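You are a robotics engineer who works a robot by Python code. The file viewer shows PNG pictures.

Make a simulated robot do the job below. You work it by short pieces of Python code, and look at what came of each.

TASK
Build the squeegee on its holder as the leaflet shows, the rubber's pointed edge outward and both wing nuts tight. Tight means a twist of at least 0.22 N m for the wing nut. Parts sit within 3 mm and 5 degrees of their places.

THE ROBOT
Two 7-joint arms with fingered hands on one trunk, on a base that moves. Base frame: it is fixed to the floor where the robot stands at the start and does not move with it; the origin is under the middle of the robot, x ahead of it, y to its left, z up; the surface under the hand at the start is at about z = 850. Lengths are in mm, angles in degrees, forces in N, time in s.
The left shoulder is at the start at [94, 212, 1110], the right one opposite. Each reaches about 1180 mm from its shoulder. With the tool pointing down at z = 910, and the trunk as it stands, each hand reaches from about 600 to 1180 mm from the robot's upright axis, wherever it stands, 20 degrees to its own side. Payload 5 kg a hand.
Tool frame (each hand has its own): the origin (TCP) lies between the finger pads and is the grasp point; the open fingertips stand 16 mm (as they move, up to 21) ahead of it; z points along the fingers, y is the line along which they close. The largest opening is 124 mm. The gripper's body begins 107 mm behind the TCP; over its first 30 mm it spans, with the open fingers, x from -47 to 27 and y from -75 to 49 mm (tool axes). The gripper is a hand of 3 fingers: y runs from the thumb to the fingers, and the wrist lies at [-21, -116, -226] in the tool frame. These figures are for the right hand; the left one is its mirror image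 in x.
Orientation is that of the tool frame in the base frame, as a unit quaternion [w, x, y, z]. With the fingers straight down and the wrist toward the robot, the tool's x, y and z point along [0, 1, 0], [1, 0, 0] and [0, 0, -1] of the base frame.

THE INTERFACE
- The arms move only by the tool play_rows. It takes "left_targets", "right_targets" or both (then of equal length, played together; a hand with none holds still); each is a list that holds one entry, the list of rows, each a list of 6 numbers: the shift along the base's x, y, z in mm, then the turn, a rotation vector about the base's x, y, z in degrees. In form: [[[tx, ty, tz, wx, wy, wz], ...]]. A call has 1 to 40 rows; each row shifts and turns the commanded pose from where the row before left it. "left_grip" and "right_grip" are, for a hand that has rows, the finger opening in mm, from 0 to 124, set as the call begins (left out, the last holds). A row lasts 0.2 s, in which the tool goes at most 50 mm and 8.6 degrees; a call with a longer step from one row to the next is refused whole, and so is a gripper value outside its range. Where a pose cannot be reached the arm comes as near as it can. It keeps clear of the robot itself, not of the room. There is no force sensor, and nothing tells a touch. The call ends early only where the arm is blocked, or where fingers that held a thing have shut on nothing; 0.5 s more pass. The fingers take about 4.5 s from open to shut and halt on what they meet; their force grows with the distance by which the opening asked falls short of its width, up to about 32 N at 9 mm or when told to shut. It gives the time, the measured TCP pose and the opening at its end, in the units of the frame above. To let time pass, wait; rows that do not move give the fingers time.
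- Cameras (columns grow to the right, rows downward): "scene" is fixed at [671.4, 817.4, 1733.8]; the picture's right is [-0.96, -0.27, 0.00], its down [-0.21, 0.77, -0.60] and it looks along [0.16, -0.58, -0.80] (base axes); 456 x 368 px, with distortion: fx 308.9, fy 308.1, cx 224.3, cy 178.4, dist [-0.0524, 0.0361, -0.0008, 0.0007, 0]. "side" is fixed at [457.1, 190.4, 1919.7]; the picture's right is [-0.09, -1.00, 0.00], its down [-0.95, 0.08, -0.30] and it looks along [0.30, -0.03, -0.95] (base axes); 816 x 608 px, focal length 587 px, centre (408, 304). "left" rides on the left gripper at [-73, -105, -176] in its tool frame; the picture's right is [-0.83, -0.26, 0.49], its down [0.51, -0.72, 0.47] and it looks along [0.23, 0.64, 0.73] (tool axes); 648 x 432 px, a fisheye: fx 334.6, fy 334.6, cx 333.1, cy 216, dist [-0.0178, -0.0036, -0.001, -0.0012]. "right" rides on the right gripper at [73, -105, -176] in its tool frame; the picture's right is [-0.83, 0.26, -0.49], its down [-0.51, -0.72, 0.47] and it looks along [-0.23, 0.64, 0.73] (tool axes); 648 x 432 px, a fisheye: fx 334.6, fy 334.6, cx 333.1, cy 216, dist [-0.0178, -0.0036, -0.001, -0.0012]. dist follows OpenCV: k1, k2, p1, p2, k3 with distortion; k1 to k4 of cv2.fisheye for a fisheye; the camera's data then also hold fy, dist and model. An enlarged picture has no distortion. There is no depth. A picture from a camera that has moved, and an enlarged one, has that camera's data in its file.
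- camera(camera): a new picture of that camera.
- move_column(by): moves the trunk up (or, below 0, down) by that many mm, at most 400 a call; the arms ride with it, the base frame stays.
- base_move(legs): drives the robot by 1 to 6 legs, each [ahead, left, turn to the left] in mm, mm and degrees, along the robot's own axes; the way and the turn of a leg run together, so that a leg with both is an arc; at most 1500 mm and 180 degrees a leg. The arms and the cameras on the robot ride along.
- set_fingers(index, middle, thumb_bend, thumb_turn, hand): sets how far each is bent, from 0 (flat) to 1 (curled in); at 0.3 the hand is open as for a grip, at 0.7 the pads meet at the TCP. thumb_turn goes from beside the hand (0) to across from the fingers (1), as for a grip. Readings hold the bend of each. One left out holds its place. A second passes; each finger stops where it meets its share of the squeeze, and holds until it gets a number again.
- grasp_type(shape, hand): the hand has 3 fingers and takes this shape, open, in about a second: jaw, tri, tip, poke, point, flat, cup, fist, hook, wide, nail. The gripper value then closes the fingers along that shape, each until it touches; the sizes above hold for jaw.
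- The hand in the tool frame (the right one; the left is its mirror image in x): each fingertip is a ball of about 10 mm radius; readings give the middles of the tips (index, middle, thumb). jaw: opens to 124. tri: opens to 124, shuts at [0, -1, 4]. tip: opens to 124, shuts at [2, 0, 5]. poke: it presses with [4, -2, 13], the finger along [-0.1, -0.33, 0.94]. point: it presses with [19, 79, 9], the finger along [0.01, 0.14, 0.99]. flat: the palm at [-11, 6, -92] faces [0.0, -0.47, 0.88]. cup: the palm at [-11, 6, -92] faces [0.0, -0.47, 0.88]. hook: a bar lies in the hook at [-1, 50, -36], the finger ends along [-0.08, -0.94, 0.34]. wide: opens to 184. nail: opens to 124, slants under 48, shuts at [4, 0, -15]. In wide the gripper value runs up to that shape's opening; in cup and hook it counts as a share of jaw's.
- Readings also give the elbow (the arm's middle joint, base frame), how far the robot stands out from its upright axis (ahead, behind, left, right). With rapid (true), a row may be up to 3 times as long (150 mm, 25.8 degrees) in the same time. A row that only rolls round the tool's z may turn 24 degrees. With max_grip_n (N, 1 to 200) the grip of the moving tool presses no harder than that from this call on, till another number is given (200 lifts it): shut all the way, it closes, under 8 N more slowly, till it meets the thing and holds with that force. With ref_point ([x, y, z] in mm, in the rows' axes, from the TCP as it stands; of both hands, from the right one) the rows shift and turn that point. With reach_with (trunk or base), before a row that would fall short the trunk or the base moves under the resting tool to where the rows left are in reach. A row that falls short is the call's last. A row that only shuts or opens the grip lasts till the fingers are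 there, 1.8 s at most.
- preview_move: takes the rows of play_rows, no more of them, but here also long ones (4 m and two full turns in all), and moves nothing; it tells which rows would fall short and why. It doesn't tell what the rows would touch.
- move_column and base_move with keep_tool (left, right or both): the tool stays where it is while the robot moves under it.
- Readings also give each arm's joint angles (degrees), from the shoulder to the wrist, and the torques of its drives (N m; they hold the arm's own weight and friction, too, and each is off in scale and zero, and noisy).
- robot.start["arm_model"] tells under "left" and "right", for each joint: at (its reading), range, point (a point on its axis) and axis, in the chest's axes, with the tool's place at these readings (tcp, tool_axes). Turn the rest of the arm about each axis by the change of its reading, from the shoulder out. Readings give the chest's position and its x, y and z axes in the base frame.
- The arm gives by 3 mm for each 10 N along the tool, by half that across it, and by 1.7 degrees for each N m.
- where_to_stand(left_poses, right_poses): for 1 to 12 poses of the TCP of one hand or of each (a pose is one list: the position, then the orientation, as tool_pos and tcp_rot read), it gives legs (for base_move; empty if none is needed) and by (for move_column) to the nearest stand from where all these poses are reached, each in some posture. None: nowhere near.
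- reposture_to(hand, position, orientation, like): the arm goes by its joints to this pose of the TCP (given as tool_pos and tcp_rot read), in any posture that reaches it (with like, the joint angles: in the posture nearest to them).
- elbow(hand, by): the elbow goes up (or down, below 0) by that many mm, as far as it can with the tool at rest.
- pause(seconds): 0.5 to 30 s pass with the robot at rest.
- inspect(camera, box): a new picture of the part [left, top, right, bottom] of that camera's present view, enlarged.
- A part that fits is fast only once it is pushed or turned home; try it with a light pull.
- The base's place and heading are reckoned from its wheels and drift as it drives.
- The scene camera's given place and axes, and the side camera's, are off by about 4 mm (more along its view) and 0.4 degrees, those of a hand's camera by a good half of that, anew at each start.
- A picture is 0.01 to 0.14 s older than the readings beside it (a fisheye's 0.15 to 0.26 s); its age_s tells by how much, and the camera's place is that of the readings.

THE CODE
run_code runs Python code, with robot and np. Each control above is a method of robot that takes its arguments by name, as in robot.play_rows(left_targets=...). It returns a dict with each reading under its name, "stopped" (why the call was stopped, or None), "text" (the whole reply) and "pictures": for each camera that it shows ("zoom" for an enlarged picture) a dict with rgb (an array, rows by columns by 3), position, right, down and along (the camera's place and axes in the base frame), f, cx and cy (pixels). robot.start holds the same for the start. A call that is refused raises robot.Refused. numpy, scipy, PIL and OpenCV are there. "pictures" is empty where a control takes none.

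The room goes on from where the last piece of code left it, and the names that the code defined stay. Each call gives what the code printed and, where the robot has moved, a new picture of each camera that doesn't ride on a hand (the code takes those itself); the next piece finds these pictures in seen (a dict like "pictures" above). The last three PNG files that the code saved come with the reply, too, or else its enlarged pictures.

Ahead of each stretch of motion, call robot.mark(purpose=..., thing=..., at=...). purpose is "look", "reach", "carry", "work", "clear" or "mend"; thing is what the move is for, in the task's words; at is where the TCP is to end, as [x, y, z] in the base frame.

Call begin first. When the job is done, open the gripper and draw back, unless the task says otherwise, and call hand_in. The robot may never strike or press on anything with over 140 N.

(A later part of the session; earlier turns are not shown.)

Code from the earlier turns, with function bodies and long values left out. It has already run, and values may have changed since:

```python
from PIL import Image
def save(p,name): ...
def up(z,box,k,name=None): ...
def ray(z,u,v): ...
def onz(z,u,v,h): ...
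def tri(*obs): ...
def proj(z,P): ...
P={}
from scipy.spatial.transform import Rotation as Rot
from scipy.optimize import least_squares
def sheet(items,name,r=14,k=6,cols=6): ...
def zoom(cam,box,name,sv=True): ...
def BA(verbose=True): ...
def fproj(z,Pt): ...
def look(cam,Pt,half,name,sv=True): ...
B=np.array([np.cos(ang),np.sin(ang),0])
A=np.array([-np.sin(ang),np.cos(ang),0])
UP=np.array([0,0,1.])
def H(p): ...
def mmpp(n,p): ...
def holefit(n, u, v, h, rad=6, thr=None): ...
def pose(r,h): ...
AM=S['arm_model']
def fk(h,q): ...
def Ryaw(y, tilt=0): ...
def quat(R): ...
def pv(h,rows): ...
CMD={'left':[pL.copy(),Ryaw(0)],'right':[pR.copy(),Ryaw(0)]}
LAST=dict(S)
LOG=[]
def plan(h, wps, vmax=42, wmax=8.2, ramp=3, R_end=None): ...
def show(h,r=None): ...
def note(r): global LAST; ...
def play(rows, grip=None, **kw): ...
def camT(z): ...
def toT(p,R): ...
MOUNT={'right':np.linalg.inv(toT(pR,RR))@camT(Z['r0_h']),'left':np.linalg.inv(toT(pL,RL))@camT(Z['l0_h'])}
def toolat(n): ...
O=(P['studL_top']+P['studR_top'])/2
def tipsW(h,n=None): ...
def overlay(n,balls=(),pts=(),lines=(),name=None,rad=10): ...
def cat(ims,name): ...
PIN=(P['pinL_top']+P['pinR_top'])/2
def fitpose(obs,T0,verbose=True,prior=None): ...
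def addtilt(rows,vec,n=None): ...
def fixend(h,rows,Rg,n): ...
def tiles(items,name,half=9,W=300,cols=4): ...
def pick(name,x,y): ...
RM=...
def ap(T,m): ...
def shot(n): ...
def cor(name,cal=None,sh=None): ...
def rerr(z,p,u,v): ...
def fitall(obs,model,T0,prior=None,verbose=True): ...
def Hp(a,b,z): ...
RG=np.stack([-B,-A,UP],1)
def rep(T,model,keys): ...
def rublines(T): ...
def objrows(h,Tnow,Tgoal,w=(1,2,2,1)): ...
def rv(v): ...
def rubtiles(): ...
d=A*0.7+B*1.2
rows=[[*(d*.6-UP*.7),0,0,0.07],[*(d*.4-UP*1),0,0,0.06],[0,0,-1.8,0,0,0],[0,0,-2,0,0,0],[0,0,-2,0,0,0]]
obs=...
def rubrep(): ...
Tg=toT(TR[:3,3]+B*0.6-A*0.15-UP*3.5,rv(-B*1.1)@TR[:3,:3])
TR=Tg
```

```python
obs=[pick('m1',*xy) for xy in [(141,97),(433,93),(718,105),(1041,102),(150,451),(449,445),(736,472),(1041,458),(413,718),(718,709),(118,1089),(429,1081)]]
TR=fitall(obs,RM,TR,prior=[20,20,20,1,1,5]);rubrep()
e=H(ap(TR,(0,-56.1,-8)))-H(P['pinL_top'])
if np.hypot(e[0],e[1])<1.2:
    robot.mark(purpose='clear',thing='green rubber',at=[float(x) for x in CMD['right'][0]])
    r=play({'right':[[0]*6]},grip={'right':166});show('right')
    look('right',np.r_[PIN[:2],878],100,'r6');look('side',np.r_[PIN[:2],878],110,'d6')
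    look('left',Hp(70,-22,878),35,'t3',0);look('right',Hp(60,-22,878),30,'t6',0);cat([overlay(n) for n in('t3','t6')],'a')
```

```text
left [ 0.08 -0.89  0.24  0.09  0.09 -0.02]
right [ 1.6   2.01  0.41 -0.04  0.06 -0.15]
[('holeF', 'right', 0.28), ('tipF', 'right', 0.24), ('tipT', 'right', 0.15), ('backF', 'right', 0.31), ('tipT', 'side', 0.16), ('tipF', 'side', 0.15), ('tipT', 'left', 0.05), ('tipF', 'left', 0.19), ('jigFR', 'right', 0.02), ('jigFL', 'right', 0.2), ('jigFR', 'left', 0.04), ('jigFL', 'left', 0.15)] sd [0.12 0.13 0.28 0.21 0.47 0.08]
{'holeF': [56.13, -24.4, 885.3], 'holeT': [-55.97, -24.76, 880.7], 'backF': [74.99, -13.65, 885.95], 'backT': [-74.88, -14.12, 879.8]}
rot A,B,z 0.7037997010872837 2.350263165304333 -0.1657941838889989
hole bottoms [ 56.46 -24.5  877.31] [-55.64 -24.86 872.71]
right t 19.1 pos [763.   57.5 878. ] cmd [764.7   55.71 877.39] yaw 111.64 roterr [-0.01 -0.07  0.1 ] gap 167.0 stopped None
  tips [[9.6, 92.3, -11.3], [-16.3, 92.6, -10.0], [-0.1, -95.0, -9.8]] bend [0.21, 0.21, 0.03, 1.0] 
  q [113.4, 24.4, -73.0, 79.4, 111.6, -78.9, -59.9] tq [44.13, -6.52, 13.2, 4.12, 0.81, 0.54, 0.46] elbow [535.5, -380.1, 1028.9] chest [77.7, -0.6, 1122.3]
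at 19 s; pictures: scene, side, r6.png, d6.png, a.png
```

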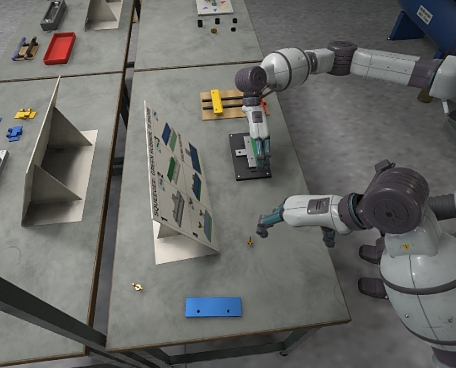

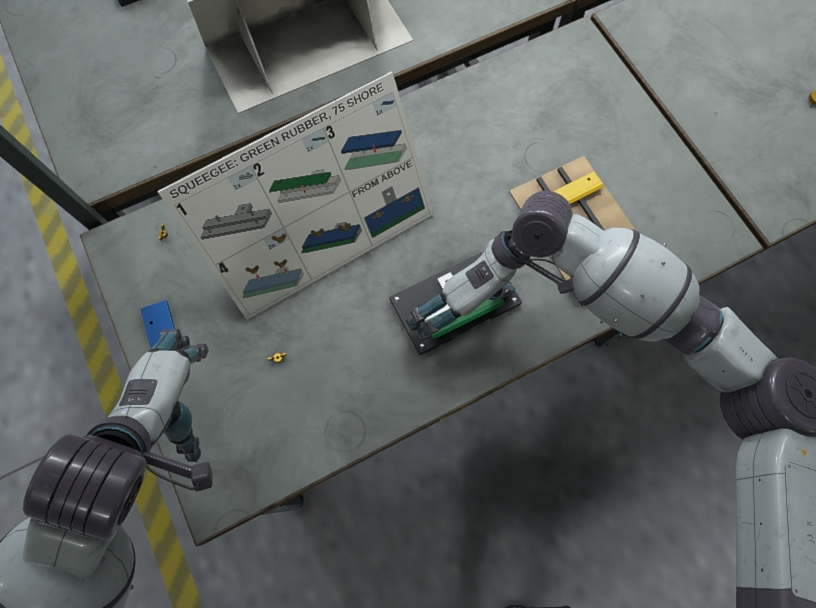

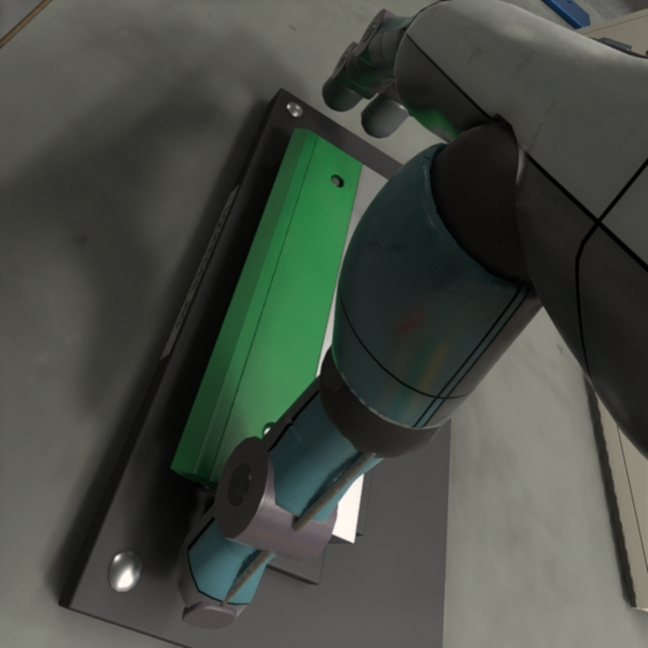

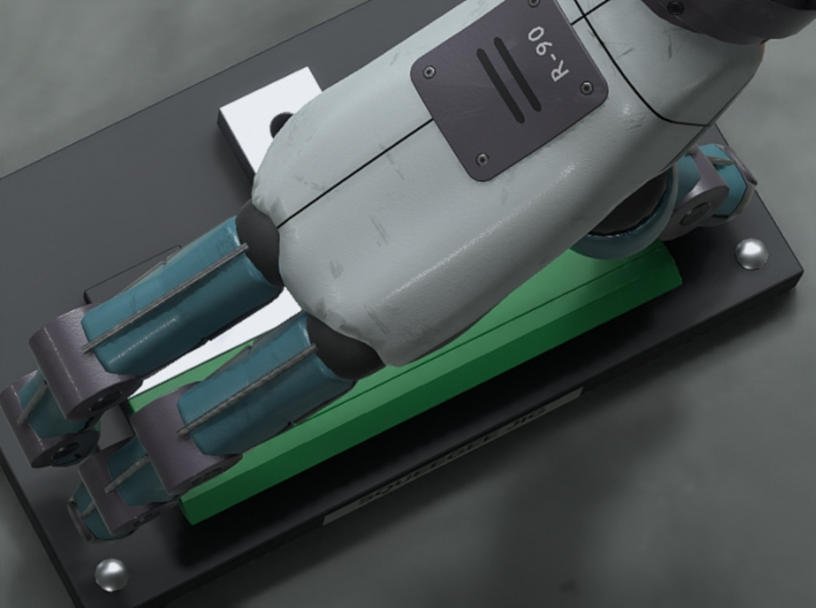

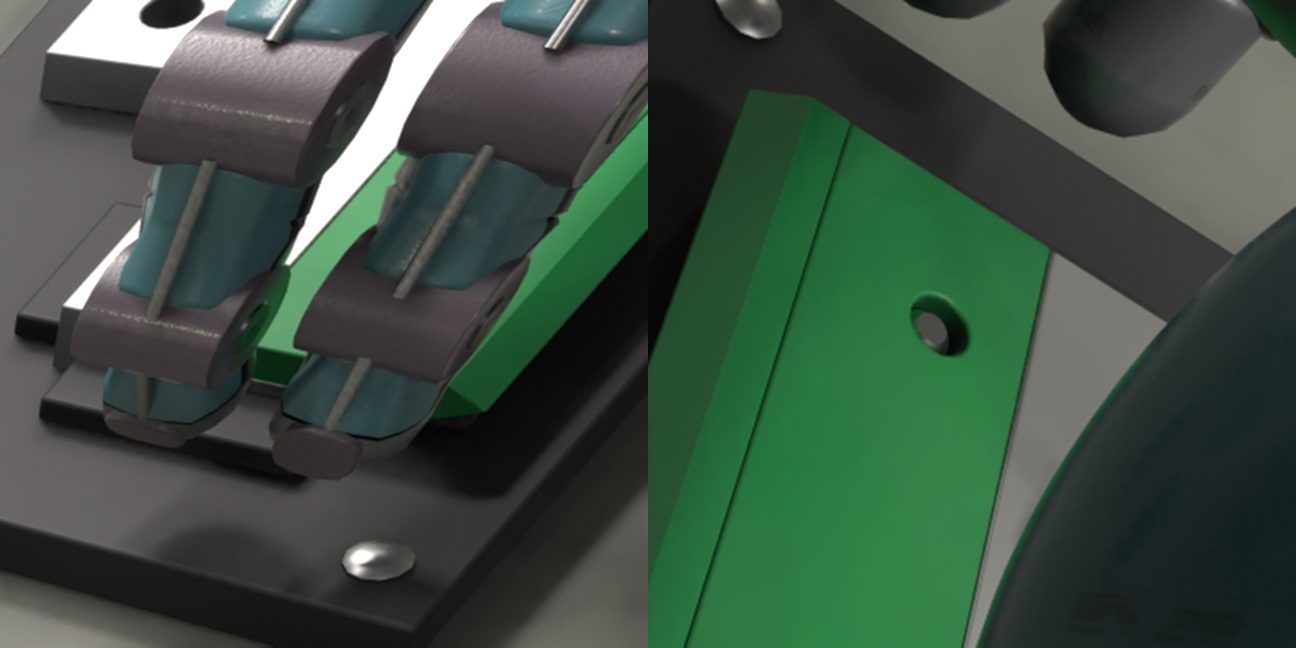

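```python
zc=cor('s_plate');c4=np.array([onz(zc,*uv,857.2) for uv in [(59,237),(65.5,127),(375,124.5),(379,234.5)]]);PLC=c4.mean(0)
h1=holefit('s_plate',134,207.5,857.2)[0];h2=holefit('s_plate',304,206,857.2)[0];print(PLC,h1,h2,np.degrees(np.arctan2(*(h1-h2)[1::-1])),np.linalg.norm((h1+h2)/2-PLC))
rr=plan('right',[(CMD['right'][0]+[0,-8,55],111),(np.array([795,-290,965.]),70)]);rr=fixend('right',rr,Ryaw(70),6)
rl=plan('left',[(np.array([750,610,965.]),-62),(np.array([PLC[0]-1.5,PLC[1]-.4,895.]),-73.8)])
n=max(len(rr),len(rl));print(len(rr),len(rl))
t=robot.preview_move(left_targets=[rl+[[0]*6]*(n-len(rl))],right_targets=[rr+[[0]*6]*(n-len(rr))])['text'];print(t)
if t.startswith('every'):
    robot.mark(purpose='reach',thing='blue clamp plate',at=[float(PLC[0]),float(PLC[1]),870.])
    r=play({'right':rr,'left':rl},grip={'left':64});show('left');show('right')
    look('left',PLC,100,'l7');look('side',np.r_[PIN[:2],878],110,'d7');look('right',np.r_[PIN[:2],878],110,'r7')
```

```text
[766.46 618.73 857.2 ] [801.9 641.4 857.2] [725.13 619.2  857.2 ] 16.13050578895521 11.938603249385789
12 12
every row is in reach
left fingertips at the last pose, as now bent (base frame): [[776.0, 546.0, 891.0], [800.0, 553.0, 890.0], [745.0, 686.0, 893.0]]
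right fingertips at the last pose, as now bent (base frame): [[818.0, -200.0, 976.0], [842.0, -208.0, 975.0], [763.0, -379.0, 975.0]]
left t 22.1 pos [766.1 616.4 895.4] cmd [764.96 618.33 895.  ] yaw -73.8 roterr [-0.13  0.1   0.13] gap 64.1 stopped None
  tips [[-8.3, 41.5, 4.7], [16.0, 41.9, 4.5], [-0.4, -43.0, 3.5]] bend [0.49, 0.49, 0.49, 1.0] 
  q [92.0, 53.5, -19.5, 57.6, 87.4, -107.3, -76.4] tq [35.17, 17.82, 11.47, 10.08, 1.14, 0.25, 0.37] elbow [357.5, 592.4, 981.0] chest [77.6, -0.1, 1121.7]
right t 22.1 pos [ 795.1 -289.8  966.3] cmd [ 795. -290.  965.] yaw 69.96 roterr [-0.06 -0.34  0.19] gap 166.9 stopped None
  tips [[9.6, 92.3, -11.3], [-16.3, 92.6, -10.0], [-0.3, -93.7, -10.9]] bend [0.21, 0.21, 0.0, 1.0] 
  q [118.0, 56.4, -70.0, 87.9, 108.8, -75.1, -40.0] tq [36.0, -3.51, 13.53, 2.88, 0.44, 0.91, 0.49] elbow [387.6, -589.7, 1087.9] chest [77.6, -0.1, 1121.7]
at 22 s; pictures: scene, side, l7.png, d7.png, r7.png
```

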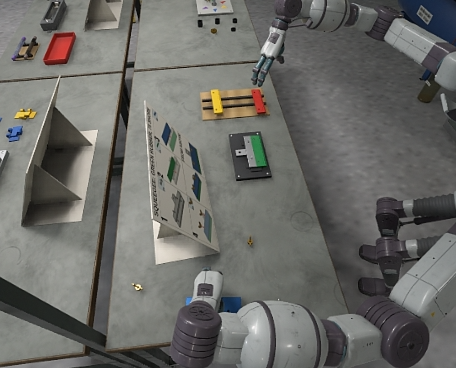

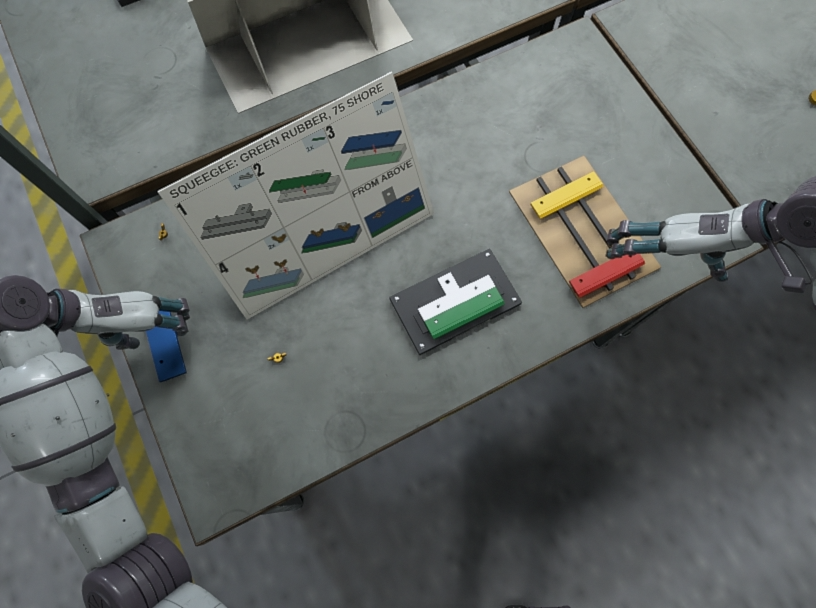

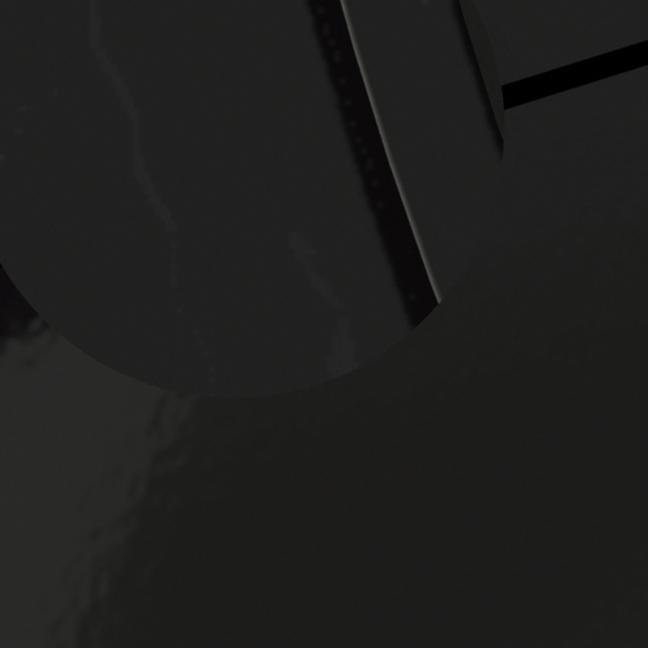

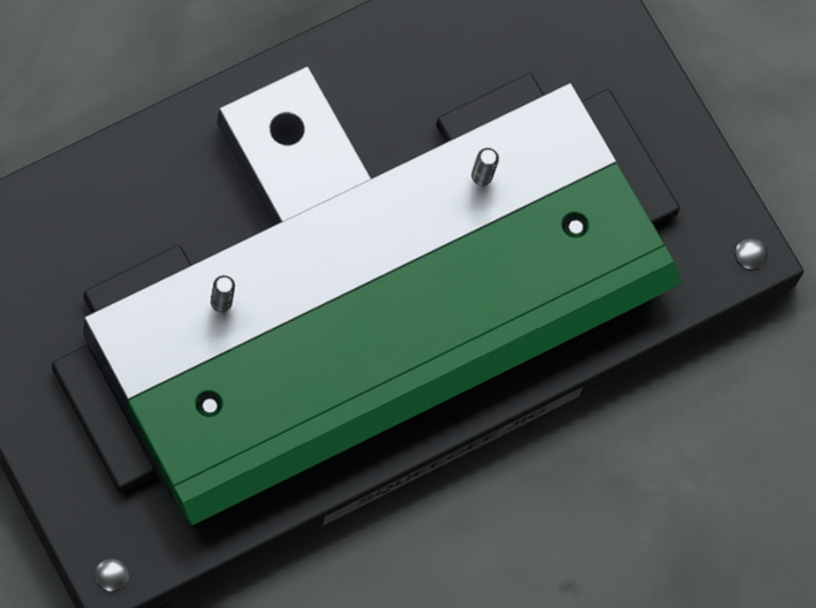

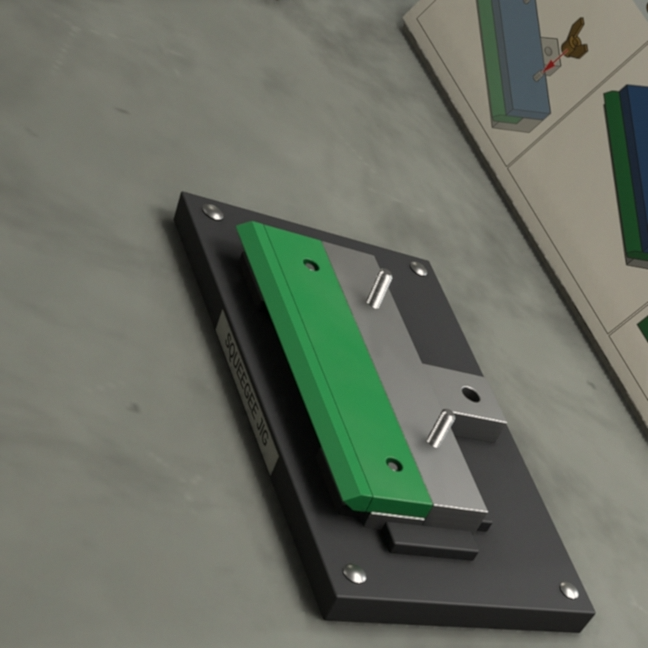

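```python
z=robot.camera(camera='left')['pictures']['left'];save(z,'left.png')
def camfore(h,q):
    p,R,pts=fk(h,q);c=p+R@MOUNT[h][:3,3];ax=pts[4]-pts[5];ax/=np.linalg.norm(ax);d=c-pts[5];s=d@ax
    return round(float(s),1),round(float(np.linalg.norm(d-s*ax)),1)
print(camfore('left',LAST['left_joint angles']),[camfore('right',l['right_joint angles']) for l in LOG])
tp=tipsW('left');print(tp)
look('side',PLC+[0,0,20],120,'d8',0);look('right',PLC+[0,0,60],200,'r8',0)
overlay('d8',tp,list(c4)+[h1,h2],name='a');overlay('r8',tp,list(c4),name='b')
```

```text
(106.0, 15.2) [(-50.9, 94.2), (-79.6, 71.6), (-82.8, 67.9), (-82.5, 68.2), (-80.3, 70.8), (83.5, 67.0), (81.7, 69.1), (81.6, 69.2), (81.6, 69.3), (81.6, 69.3), (62.4, 87.0)]
[array([769.79, 574.23, 890.79]), array([793.22, 580.68, 890.93]), array([753.62, 657.55, 891.83])]
at 22 s; pictures: left.png, a.png, b.png
```

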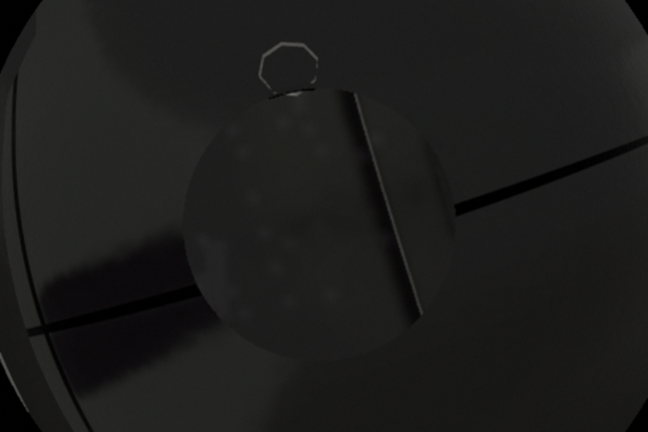

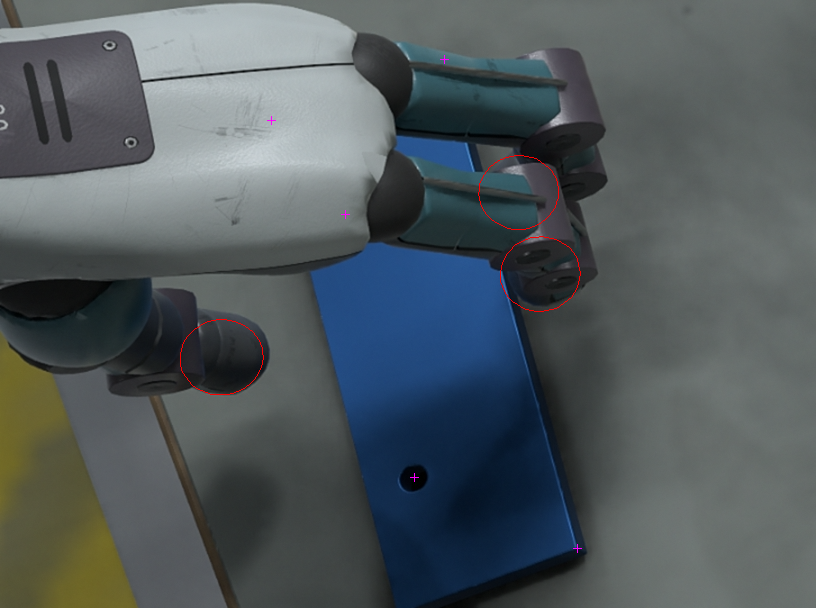

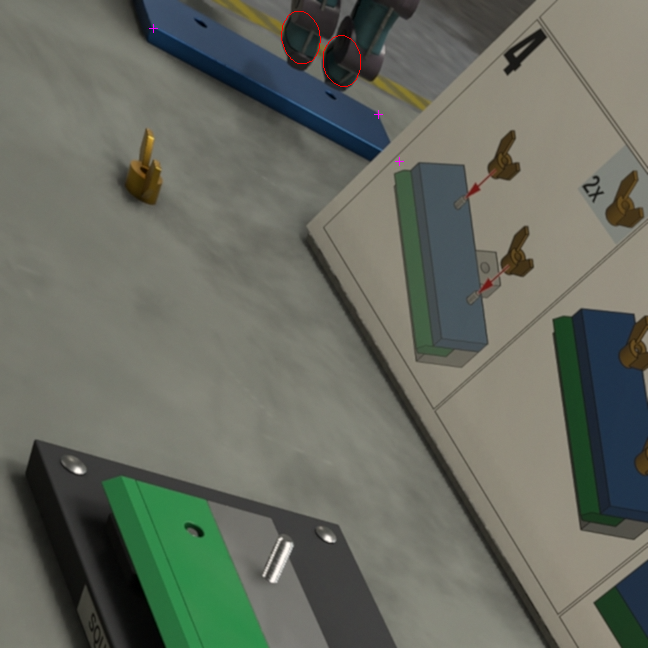

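```python
r=play({'left':plan('left',[(np.array([765.0,619.3,865.5]),-73.8)],vmax=11,ramp=2)},grip={'left':60});show('left')
tp=tipsW('left');print(tp)
look('side',PLC+[0,0,5],75,'d8',0);look('right',(tp[0]+tp[1])/2,45,'r8',0)
overlay('d8',tp,list(c4)+[h1,h2],name='a');overlay('r8',tp,list(c4),name='b')
```

```text
left t 23.3 pos [763.7 618.3 865.7] cmd [765.  619.3 865.5] yaw -73.8 roterr [-0.13  0.1   0.24] gap 60.2 stopped None
  tips [[-7.8, 39.5, 5.0], [16.5, 38.9, 5.0], [0.6, -41.4, 4.6]] bend [0.5, 0.5, 0.51, 1.0] 
  q [89.5, 53.4, -19.1, 57.3, 87.3, -105.5, -78.0] tq [34.65, 19.36, 10.8, 10.33, 1.07, 0.37, 0.25] elbow [352.9, 587.5, 968.0] chest [77.7, -0.2, 1121.7]
[array([767.39, 578.2 , 860.78]), array([790.53, 585.65, 860.73]), array([752.55, 658.17, 861.03])]
Traceback (most recent call last):
  File "code38", line 4, in <module>
    look('side',PLC+[0,0,5],75,'d8',0);look('right',(tp[0]+tp[1])/2,45,'r8',0)
                                       ~~~~^^^^^^^^^^^^^^^^^^^^^^^^^^^^^^^^^^^
  File "code11", line 17, in look
    return zoom(cam,box,name,sv)
  File "code10", line 9, in zoom
    r=robot.inspect(camera=cam,box=[int(round(b)) for b in box]); z=r['pictures']['zoom']
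Refused: -8 is not a number from 0 to 432
at 23 s; pictures: scene, side, 315_zoom.png
```

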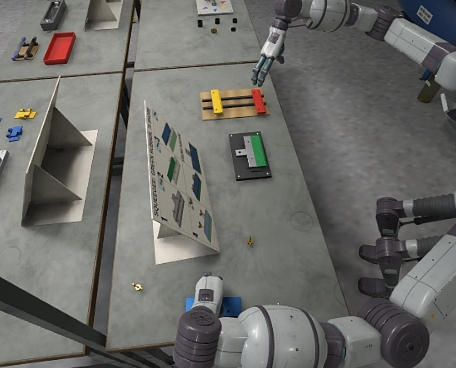

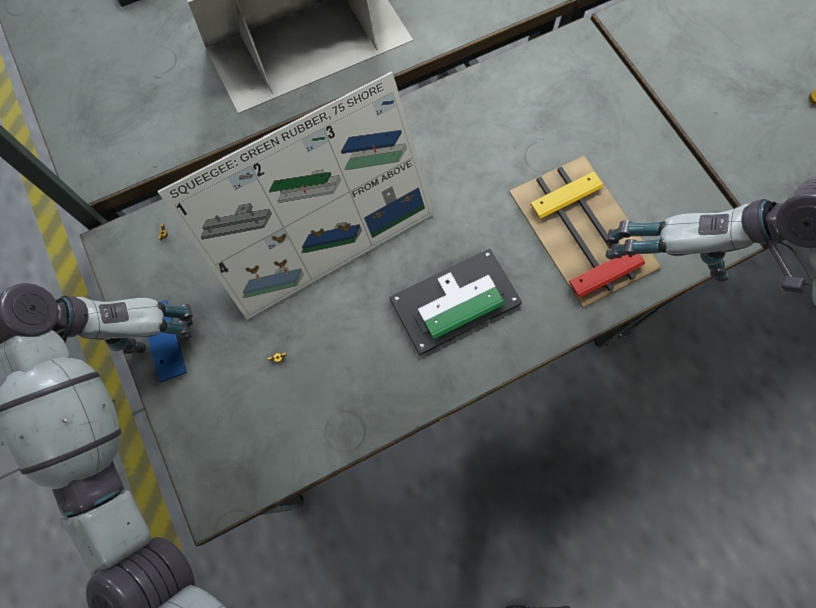

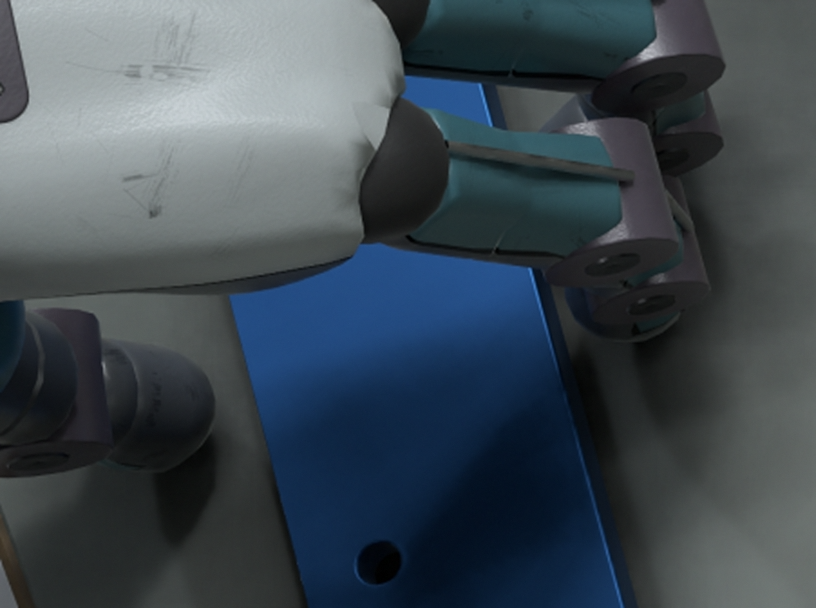

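```python
def look(cam,Pt,half,name,sv=True):
    z=robot.camera(camera=cam)['pictures'][cam];Hh,W=z['rgb'].shape[:2]
    uv=fproj(z,Pt);h=max(4.5,half*z['f']/np.linalg.norm(np.asarray(Pt)-z['position']))
    hv=max(4.5,h*(1 if cam in('left','right') else Hh/W))
    u=np.clip(uv[0],min(h,W/2),max(W-h,W/2));v=np.clip(uv[1],min(hv,Hh/2),max(Hh-hv,Hh/2))
    return zoom(cam,[max(0,u-h),max(0,v-hv),min(W,u+h),min(Hh,v+hv)],name,sv)
r=play({'left':[[0,0,-1.0,0,0,0],[0,0,-.6,0,0,0]]+[[0]*6]*3},grip={'left':0},max_grip_n=14);show('left')
tp=tipsW('left');print(tp)
look('side',PLC+[0,0,5],90,'d8',0)
overlay('d8',tp,list(c4)+[h1,h2],name='a')
```

```text
left t 24.7 pos [764.2 617.5 866.5] cmd [765.  619.3 863.9] yaw -73.8 roterr [-0.24  0.08  0.24] gap 43.2 stopped None
  tips [[-8.8, 30.2, 5.0], [15.9, 30.6, 5.4], [-0.3, -33.4, 3.8]] bend [0.56, 0.56, 0.55, 1.0] 
  q [89.4, 53.4, -19.0, 57.3, 87.3, -105.5, -78.0] tq [31.76, 19.7, 9.84, 9.45, 0.43, 0.27, 0.18] elbow [352.9, 587.5, 968.0] chest [77.4, -0.6, 1121.7]
[array([764.3 , 586.02, 861.63]), array([788.1 , 592.63, 861.17]), array([754.46, 649.43, 862.58])]
at 25 s; pictures: scene, side, a.png
```

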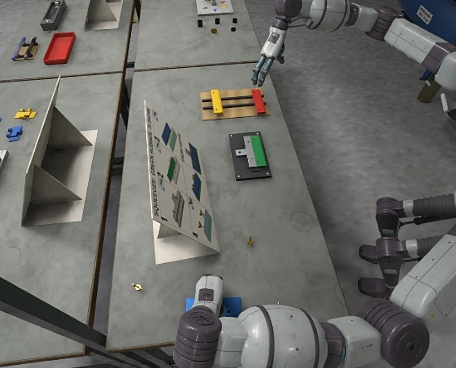

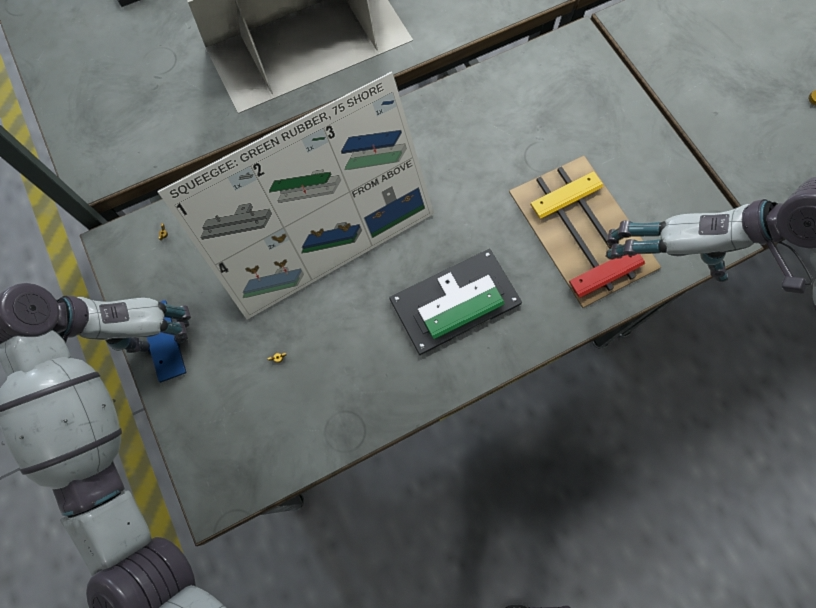

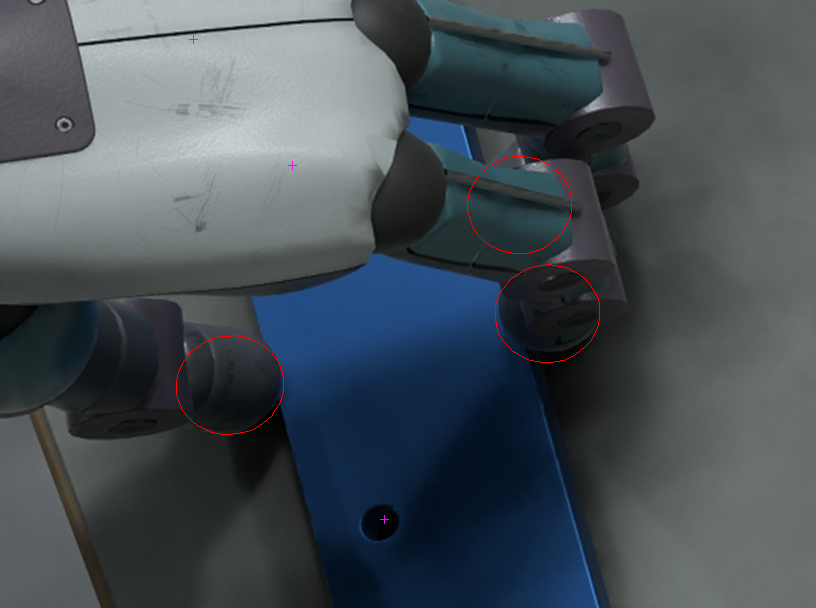

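```python
Tq=O-B*12
robot.mark(purpose='carry',thing='blue clamp plate',at=[float(Tq[0]),float(Tq[1]),894.])
r=play({'left':[[0,0,z,0,0,0] for z in (3,5,7,7,4)]});show('left')
tp=tipsW('left');print(tp)
look('side',PLC+[0,0,25],130,'d9',0);look('scene',PLC+[0,0,25],100,'s9',0);look('right',PLC+[0,0,25],130,'r9',0)
pp=[p+[0,0,24] for p in list(c4)+[h1,h2]]
overlay('d9',tp,pp,name='a');overlay('s9',tp,pp,name='b');overlay('r9',tp,pp,name='c')
```

```text
STOPPED time: 26.0
left_tool_pos: [764.4, 618.8, 890.4]
left_tcp_rot: [0.001, 0.99, 0.143, -0.001]
left_finger_gap: 24.7
left_shape: jaw
left_bend: [0.62, 0.62, 0.61, 1.0]
left_fingertips: [[-8.7, 21.3, 5.2], [16.2, 22.3, 5.3], [-0.4, -24.0, 4.2]]
left_joint angles: [91.3, 53.5, -19.0, 57.5, 87.2, -107.1, -76.9]
left_joint torques: [35.85, 17.87, 11.1, 10.26, 1.06, 0.19, 0.4]
left_elbow: [357.9, 592.1, 976.7]
right_tool_pos: [795.2, -289.8, 966.3]
right_tcp_rot: [0.002, 0.172, 0.985, -0.001]
right_finger_gap: 166.9
right_shape: wide
right_bend: [0.21, 0.21, 0.0, 1.0]
right_fingertips: [[9.6, 92.3, -11.3], [-16.3, 92.6, -10.0], [-0.3, -93.7, -10.9]]
right_joint angles: [118.1, 56.4, -70.0, 87.9, 108.8, -75.1, -40.0]
right_joint torques: [34.84, -3.87, 13.62, 2.21, 0.47, 1.05, 0.41]
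right_elbow: [388.0, -591.1, 1087.5]
left joints allow a turn about the tool's z of: [80.0, -250.0]
trunk travel left (down, up): [-300.0, 263.0]
robot x, y, heading: [-3.1, 1.0, -0.0]
stands out: [859.0, 294.0, 814.0, 679.0]
chest position: [77.8, -0.2, 1121.7]
chest axes: [[0.8196, 0.0, -0.573], [0.0, 1.0, 0.0], [0.573, 0.0, 0.8196]]
stopped in row 5 (left hand): the held thing left the tool; the commanded pose is now the measured one
left t 26.0 pos [764.4 618.8 890.4] cmd [765.  619.3 889.9] yaw -73.8 roterr [-0.13  0.1   0.24] gap 24.7 stopped stopped in row 5 (left hand): the held thing left the tool; the commanded pose is now the measured one
  tips [[-8.7, 21.3, 5.2], [16.2, 22.3, 5.3], [-0.4, -24.0, 4.2]] bend [0.62, 0.62, 0.61, 1.0] 
  q [91.3, 53.5, -19.0, 57.5, 87.2, -107.1, -76.9] tq [35.85, 17.87, 11.1, 10.26, 1.06, 0.19, 0.4] elbow [357.9, 592.1, 976.7] chest [77.8, -0.2, 1121.7]
[array([762.07, 595.9 , 885.26]), array([786.24, 601.98, 885.1 ]), array([757.22, 641.7 , 886.16])]
at 27 s; pictures: scene, side, a.png, b.png, c.png
```

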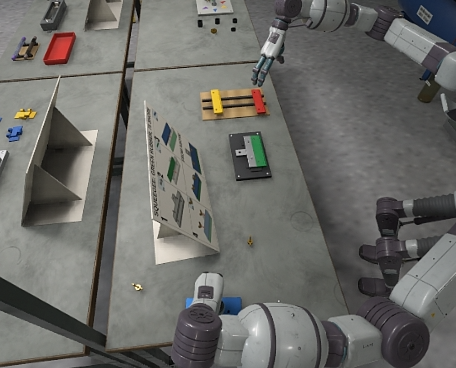

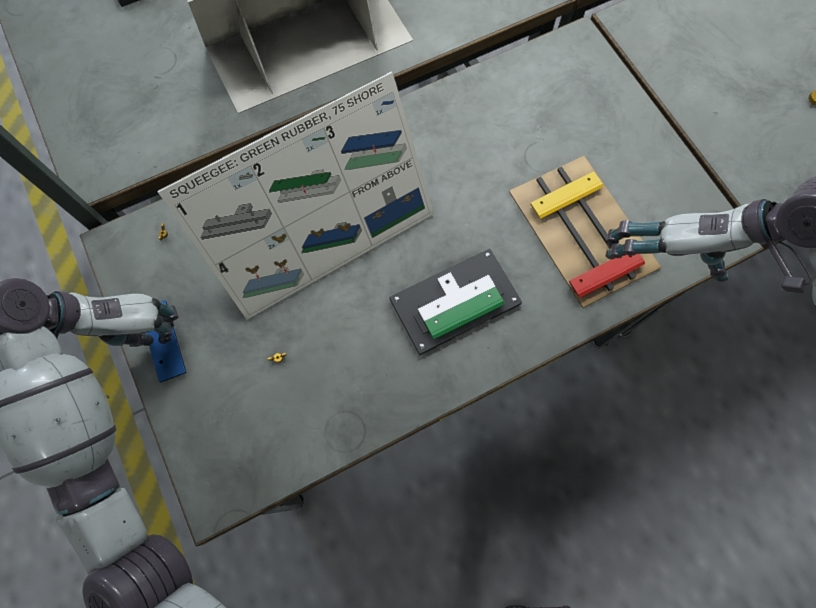

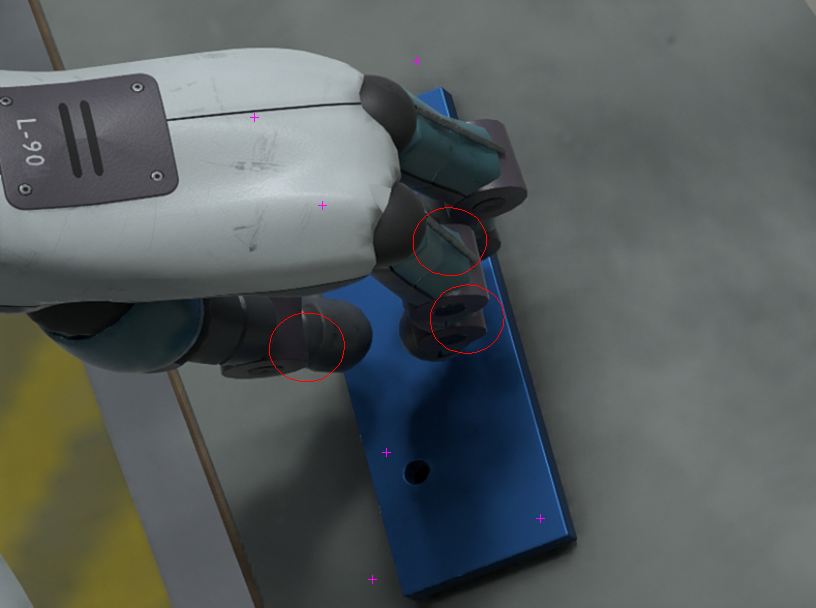

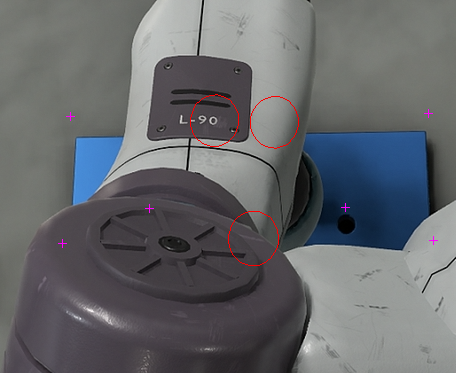

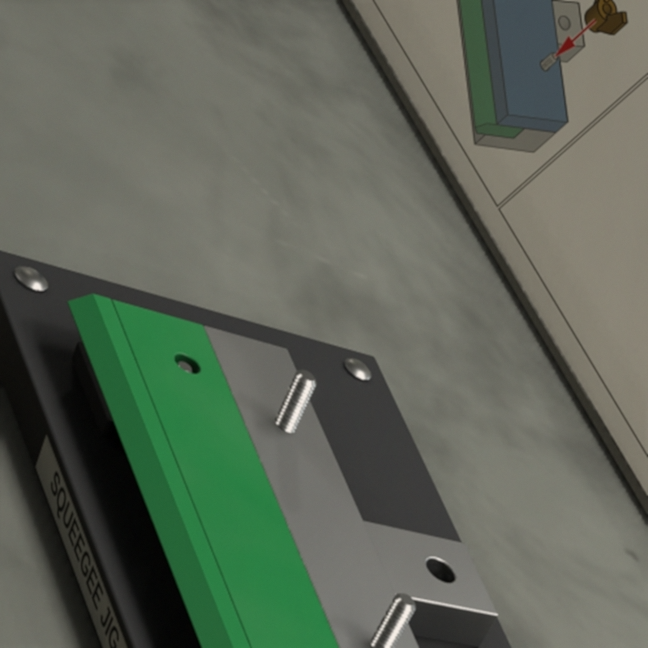

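```python
def ik(h,p,R,q0,elbow_z=None,cp=None):
    cp=np.array(LAST['chest position']) if cp is None else cp;cr=np.array(LAST['chest axes']).T
    lo,hi=np.array(AM[h]['range']).T
    def res(q):
        pp,RR,pts=fk(h,q)
        r=list(cp+cr@pp-p)+list(Rot.from_matrix(cr@RR@R.T).as_rotvec(degrees=True)*5)+list((q-q0)*0.003)
        if elbow_z is not None:r.append(((cp+cr@pts[3])[2]-elbow_z)*0.05)
        return np.array(r)
    s=least_squares(res,np.clip(q0,lo+.01,hi-.01),bounds=(lo,hi));pp,RR,pts=fk(h,s.x)
    return s.x,np.linalg.norm(s.fun[:6]),cp+cr@pts[3]
q=np.array(LAST['left_joint angles'])
for ez in (980,1050,1120,1190,1260):
    q,e,el=ik('left',np.array([765,619,850.]),Ryaw(-73.8),q,ez);print('plate',ez,q,round(e,1),el,camfore('left',q))
    q2=q
    for f in np.linspace(0,1,6): q2,e,el=ik('left',np.array([765,619,850.])*(1-f)+f*(Tq+[0,0,880]),Ryaw(-73.8-84*f),q2,ez)
    print('   holder',q2,round(e,1),el,camfore('left',q2))
print(robot.preview_move(left_targets=[[[0,0,0,0,0,0]]])['text'])
z=cor('d9');print(holefit('d9',416,471,857.2)[0],onz(z,444,88,857.2),onz(z,570,534,857.2),onz(z,405,597,857.2),c4)
```

```text
plate 980 [  90.74   56.46  -27.85   57.     93.79 -100.84  -79.26] 0.0 [342.16 601.05 979.97] (103.6, 27.2)
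   holder [ 113.26   20.09  -67.84   64.89  108.39 -115.   -105.18] 0.2 [ 548.14  344.66 1030.09] (96.9, 45.5)
plate 1050 [106.25  64.15 -62.52  57.   114.21 -89.49 -82.1 ] 0.0 [ 324.23  628.22 1049.89] (96.0, 47.5)
   holder [ 116.15   21.    -73.6    64.84  112.52 -112.16 -106.37] 0.0 [ 549.35  350.89 1050.01] (95.7, 48.2)
plate 1120 [ 129.27   65.45 -102.58   56.99  133.48  -80.67  -88.03] 0.0 [ 324.79  632.15 1119.86] (86.3, 63.4)
   holder [ 126.45   22.09  -93.51   64.84  126.52 -103.09 -111.75] 0.0 [ 550.91  358.25 1120.  ] (88.1, 60.8)
plate 1190 [ 148.78   59.91 -140.4    56.99  155.53  -74.09  -97.45] 0.0 [ 342.94  613.99 1189.88] (74.7, 76.7)
   holder [ 136.69   19.78 -113.62   64.83  141.27  -95.43 -119.2 ] 0.0 [ 548.85  342.45 1190.  ] (76.1, 75.4)
plate 1260 [ 151.39   58.1  -147.     57.01  160.45  -73.17  -99.79] 0.1 [ 348.9   607.33 1203.29] (72.2, 79.1)
   holder [ 146.56   13.21 -135.74   64.83  159.55  -89.28 -130.02] 0.0 [ 542.06  296.4  1259.99] (58.1, 90.0)
every row is in reach
left fingertips at the last pose, as now bent (base frame): [[759.0, 608.0, 884.0], [782.0, 614.0, 884.0], [760.0, 633.0, 885.0]]
[724.68 619.95 857.2 ] [844.42 616.77 857.2 ] [701.83 574.31 857.2 ] [687.14 621.92 857.2 ] [[831.18 663.19 857.2 ]
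 [845.24 615.72 857.2 ]
 [701.57 574.21 857.2 ]
 [687.83 621.79 857.2 ]]
at 27 s; pictures: scene, side
```

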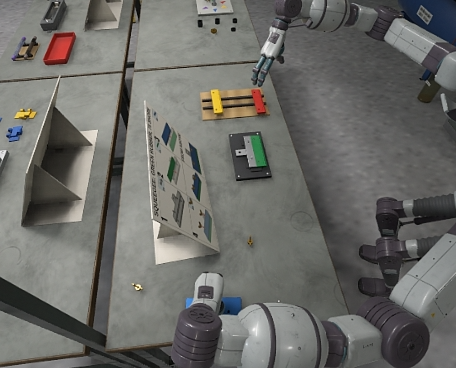

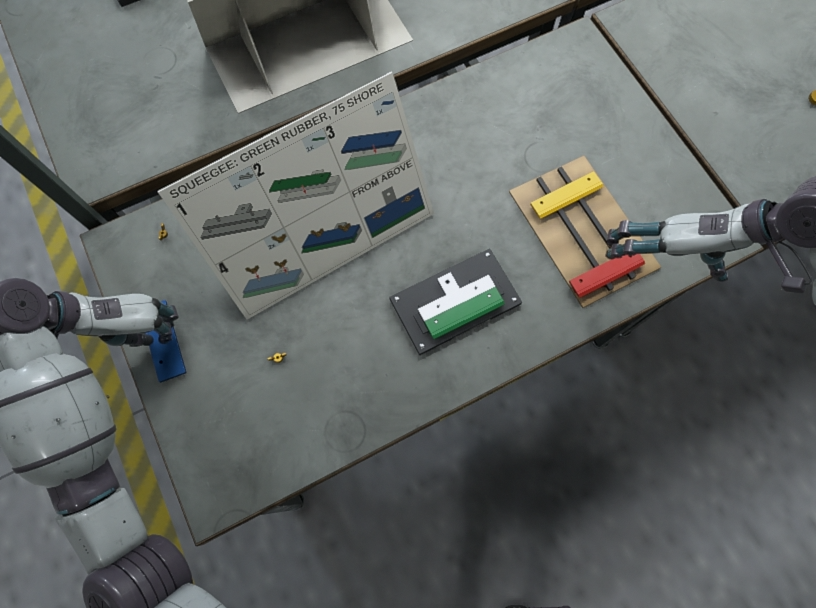

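```python
p,R=pose(LAST,'left');CMD['left']=[p,R]
robot.mark(purpose='mend',thing='blue clamp plate',at=[float(PLC[0]),float(PLC[1]),850.])
r=note(robot.grasp_type(shape='nail',hand='left'));show('left')
rows=fixend('left',[[0.45,0.1,-1.2,0,0,0]]*10,Ryaw(-73.7),5)
r=play({'left':rows},grip={'left':57});show('left')
tp=tipsW('left');print(tp)
look('side',PLC+[0,0,25],100,'d9',0);look('right',PLC+[0,0,60],200,'r9',0)
overlay('d9',tp,list(c4),name='a');overlay('r9',tp,list(c4),name='b')
```

```text
left t 27.6 pos [764.4 618.7 890.5] cmd [764.4 618.8 890.4] yaw -73.8 roterr [0. 0. 0.] gap 115.8 stopped None
  tips [[-0.7, 67.4, 3.7], [13.3, -5.6, -53.1], [-1.2, -67.1, 4.2]] bend [0.32, 0.91, 0.33, 0.98] 
  q [91.4, 53.5, -19.0, 57.5, 87.2, -107.1, -76.9] tq [35.31, 18.82, 11.3, 10.17, 1.05, 0.25, 0.25] elbow [357.9, 592.1, 976.7] chest [77.8, -0.2, 1121.7]
left t 30.2 pos [770.3 617.2 877. ] cmd [768.9 619.8 878.4] yaw -73.94 roterr [-0.13  0.1   0.14] gap 52.0 stopped None
  tips [[-2.9, 33.4, -10.9], [12.9, -4.5, -56.7], [-3.3, -33.9, -13.1]] bend [0.62, 0.93, 0.46, 1.0] 
  q [91.2, 52.9, -19.3, 56.2, 86.5, -106.4, -78.0] tq [36.46, 18.23, 10.88, 10.57, 1.09, 0.23, 0.31] elbow [359.0, 587.0, 972.8] chest [77.9, -0.2, 1121.7]
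[array([776.99, 584.37, 887.96]), array([781.5 , 625.29, 933.66]), array([757.56, 648.81, 890.05])]
at 30 s; pictures: scene, side, a.png, b.png
```

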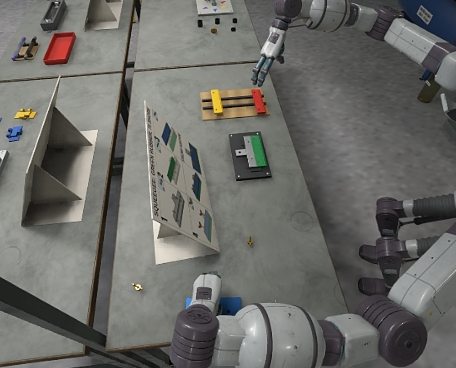

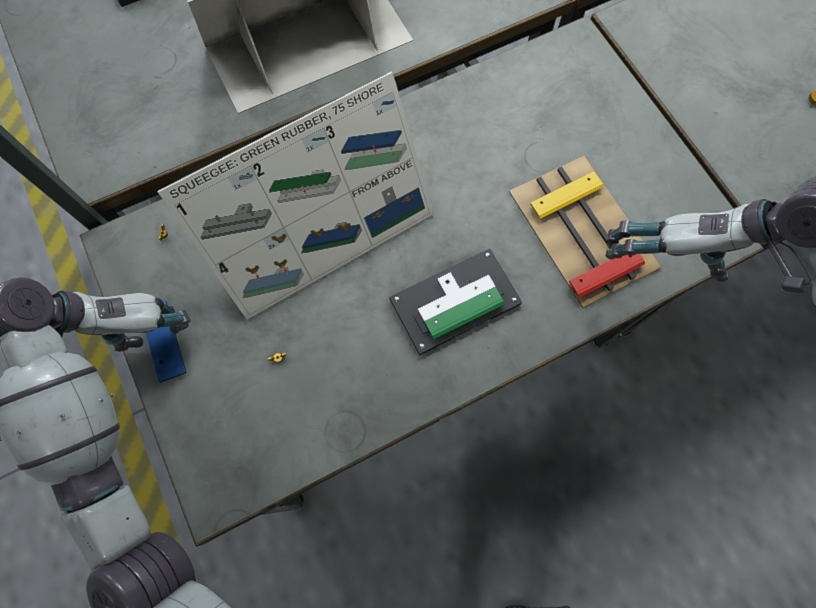

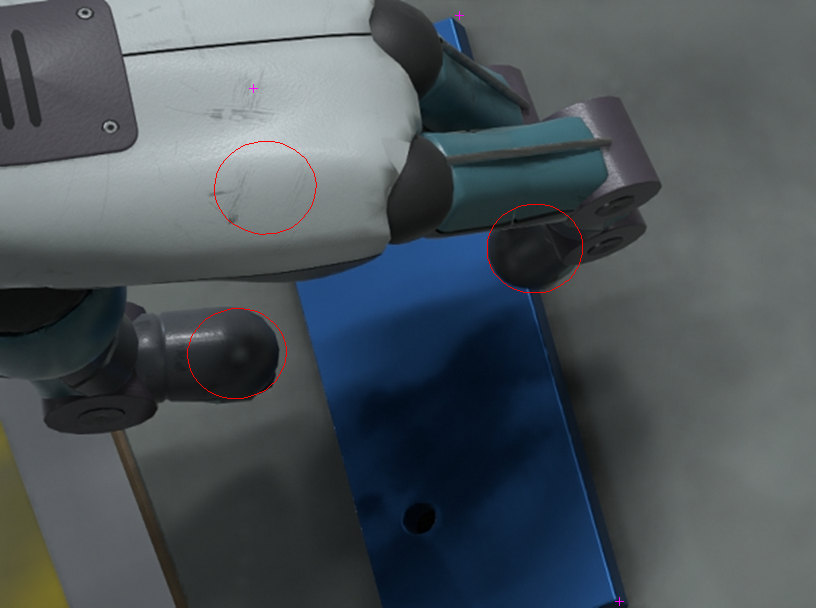

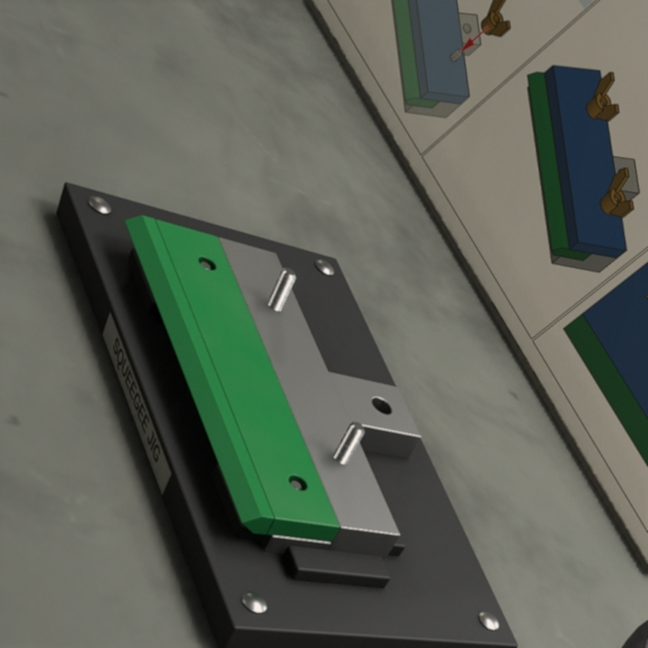

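```python
z=robot.camera(camera='right')['pictures']['right'];uv=fproj(z,tp[0]);print(uv)
hw=-uv[1]+22
zoom('right',[uv[0]-hw,0,uv[0]+hw,9],'r9',0)
look('side',tp[2],30,'t1',0);look('side',tp[0],30,'t2',0)
def bright(im,g=.55): return Image.fromarray((255*(np.asarray(im)/255.)**g).astype(np.uint8))
cat([bright(overlay(n,[tp[0],tp[2]])) for n in('t1','t2')],'a')
u,v=proj(cor('r9'),tp[0]);print(u,v)
bright(overlay('r9',[tp[0],tp[2]],list(c4))).crop((u-150,v-150,u+150,v+150)).resize((900,900),Image.BICUBIC).save('b.png')
print(robot.preview_move(left_targets=[[[0,0,0,0,0,0]]])['text'])
```

```text
[302.14 -31.5 ]
316.2491205264554 23.311127020925596
every row is in reach
left fingertips at the last pose, as now bent (base frame): [[776.0, 586.0, 888.0], [780.0, 628.0, 934.0], [757.0, 651.0, 890.0]]
at 30 s; pictures: scene, side, a.png, b.png
```

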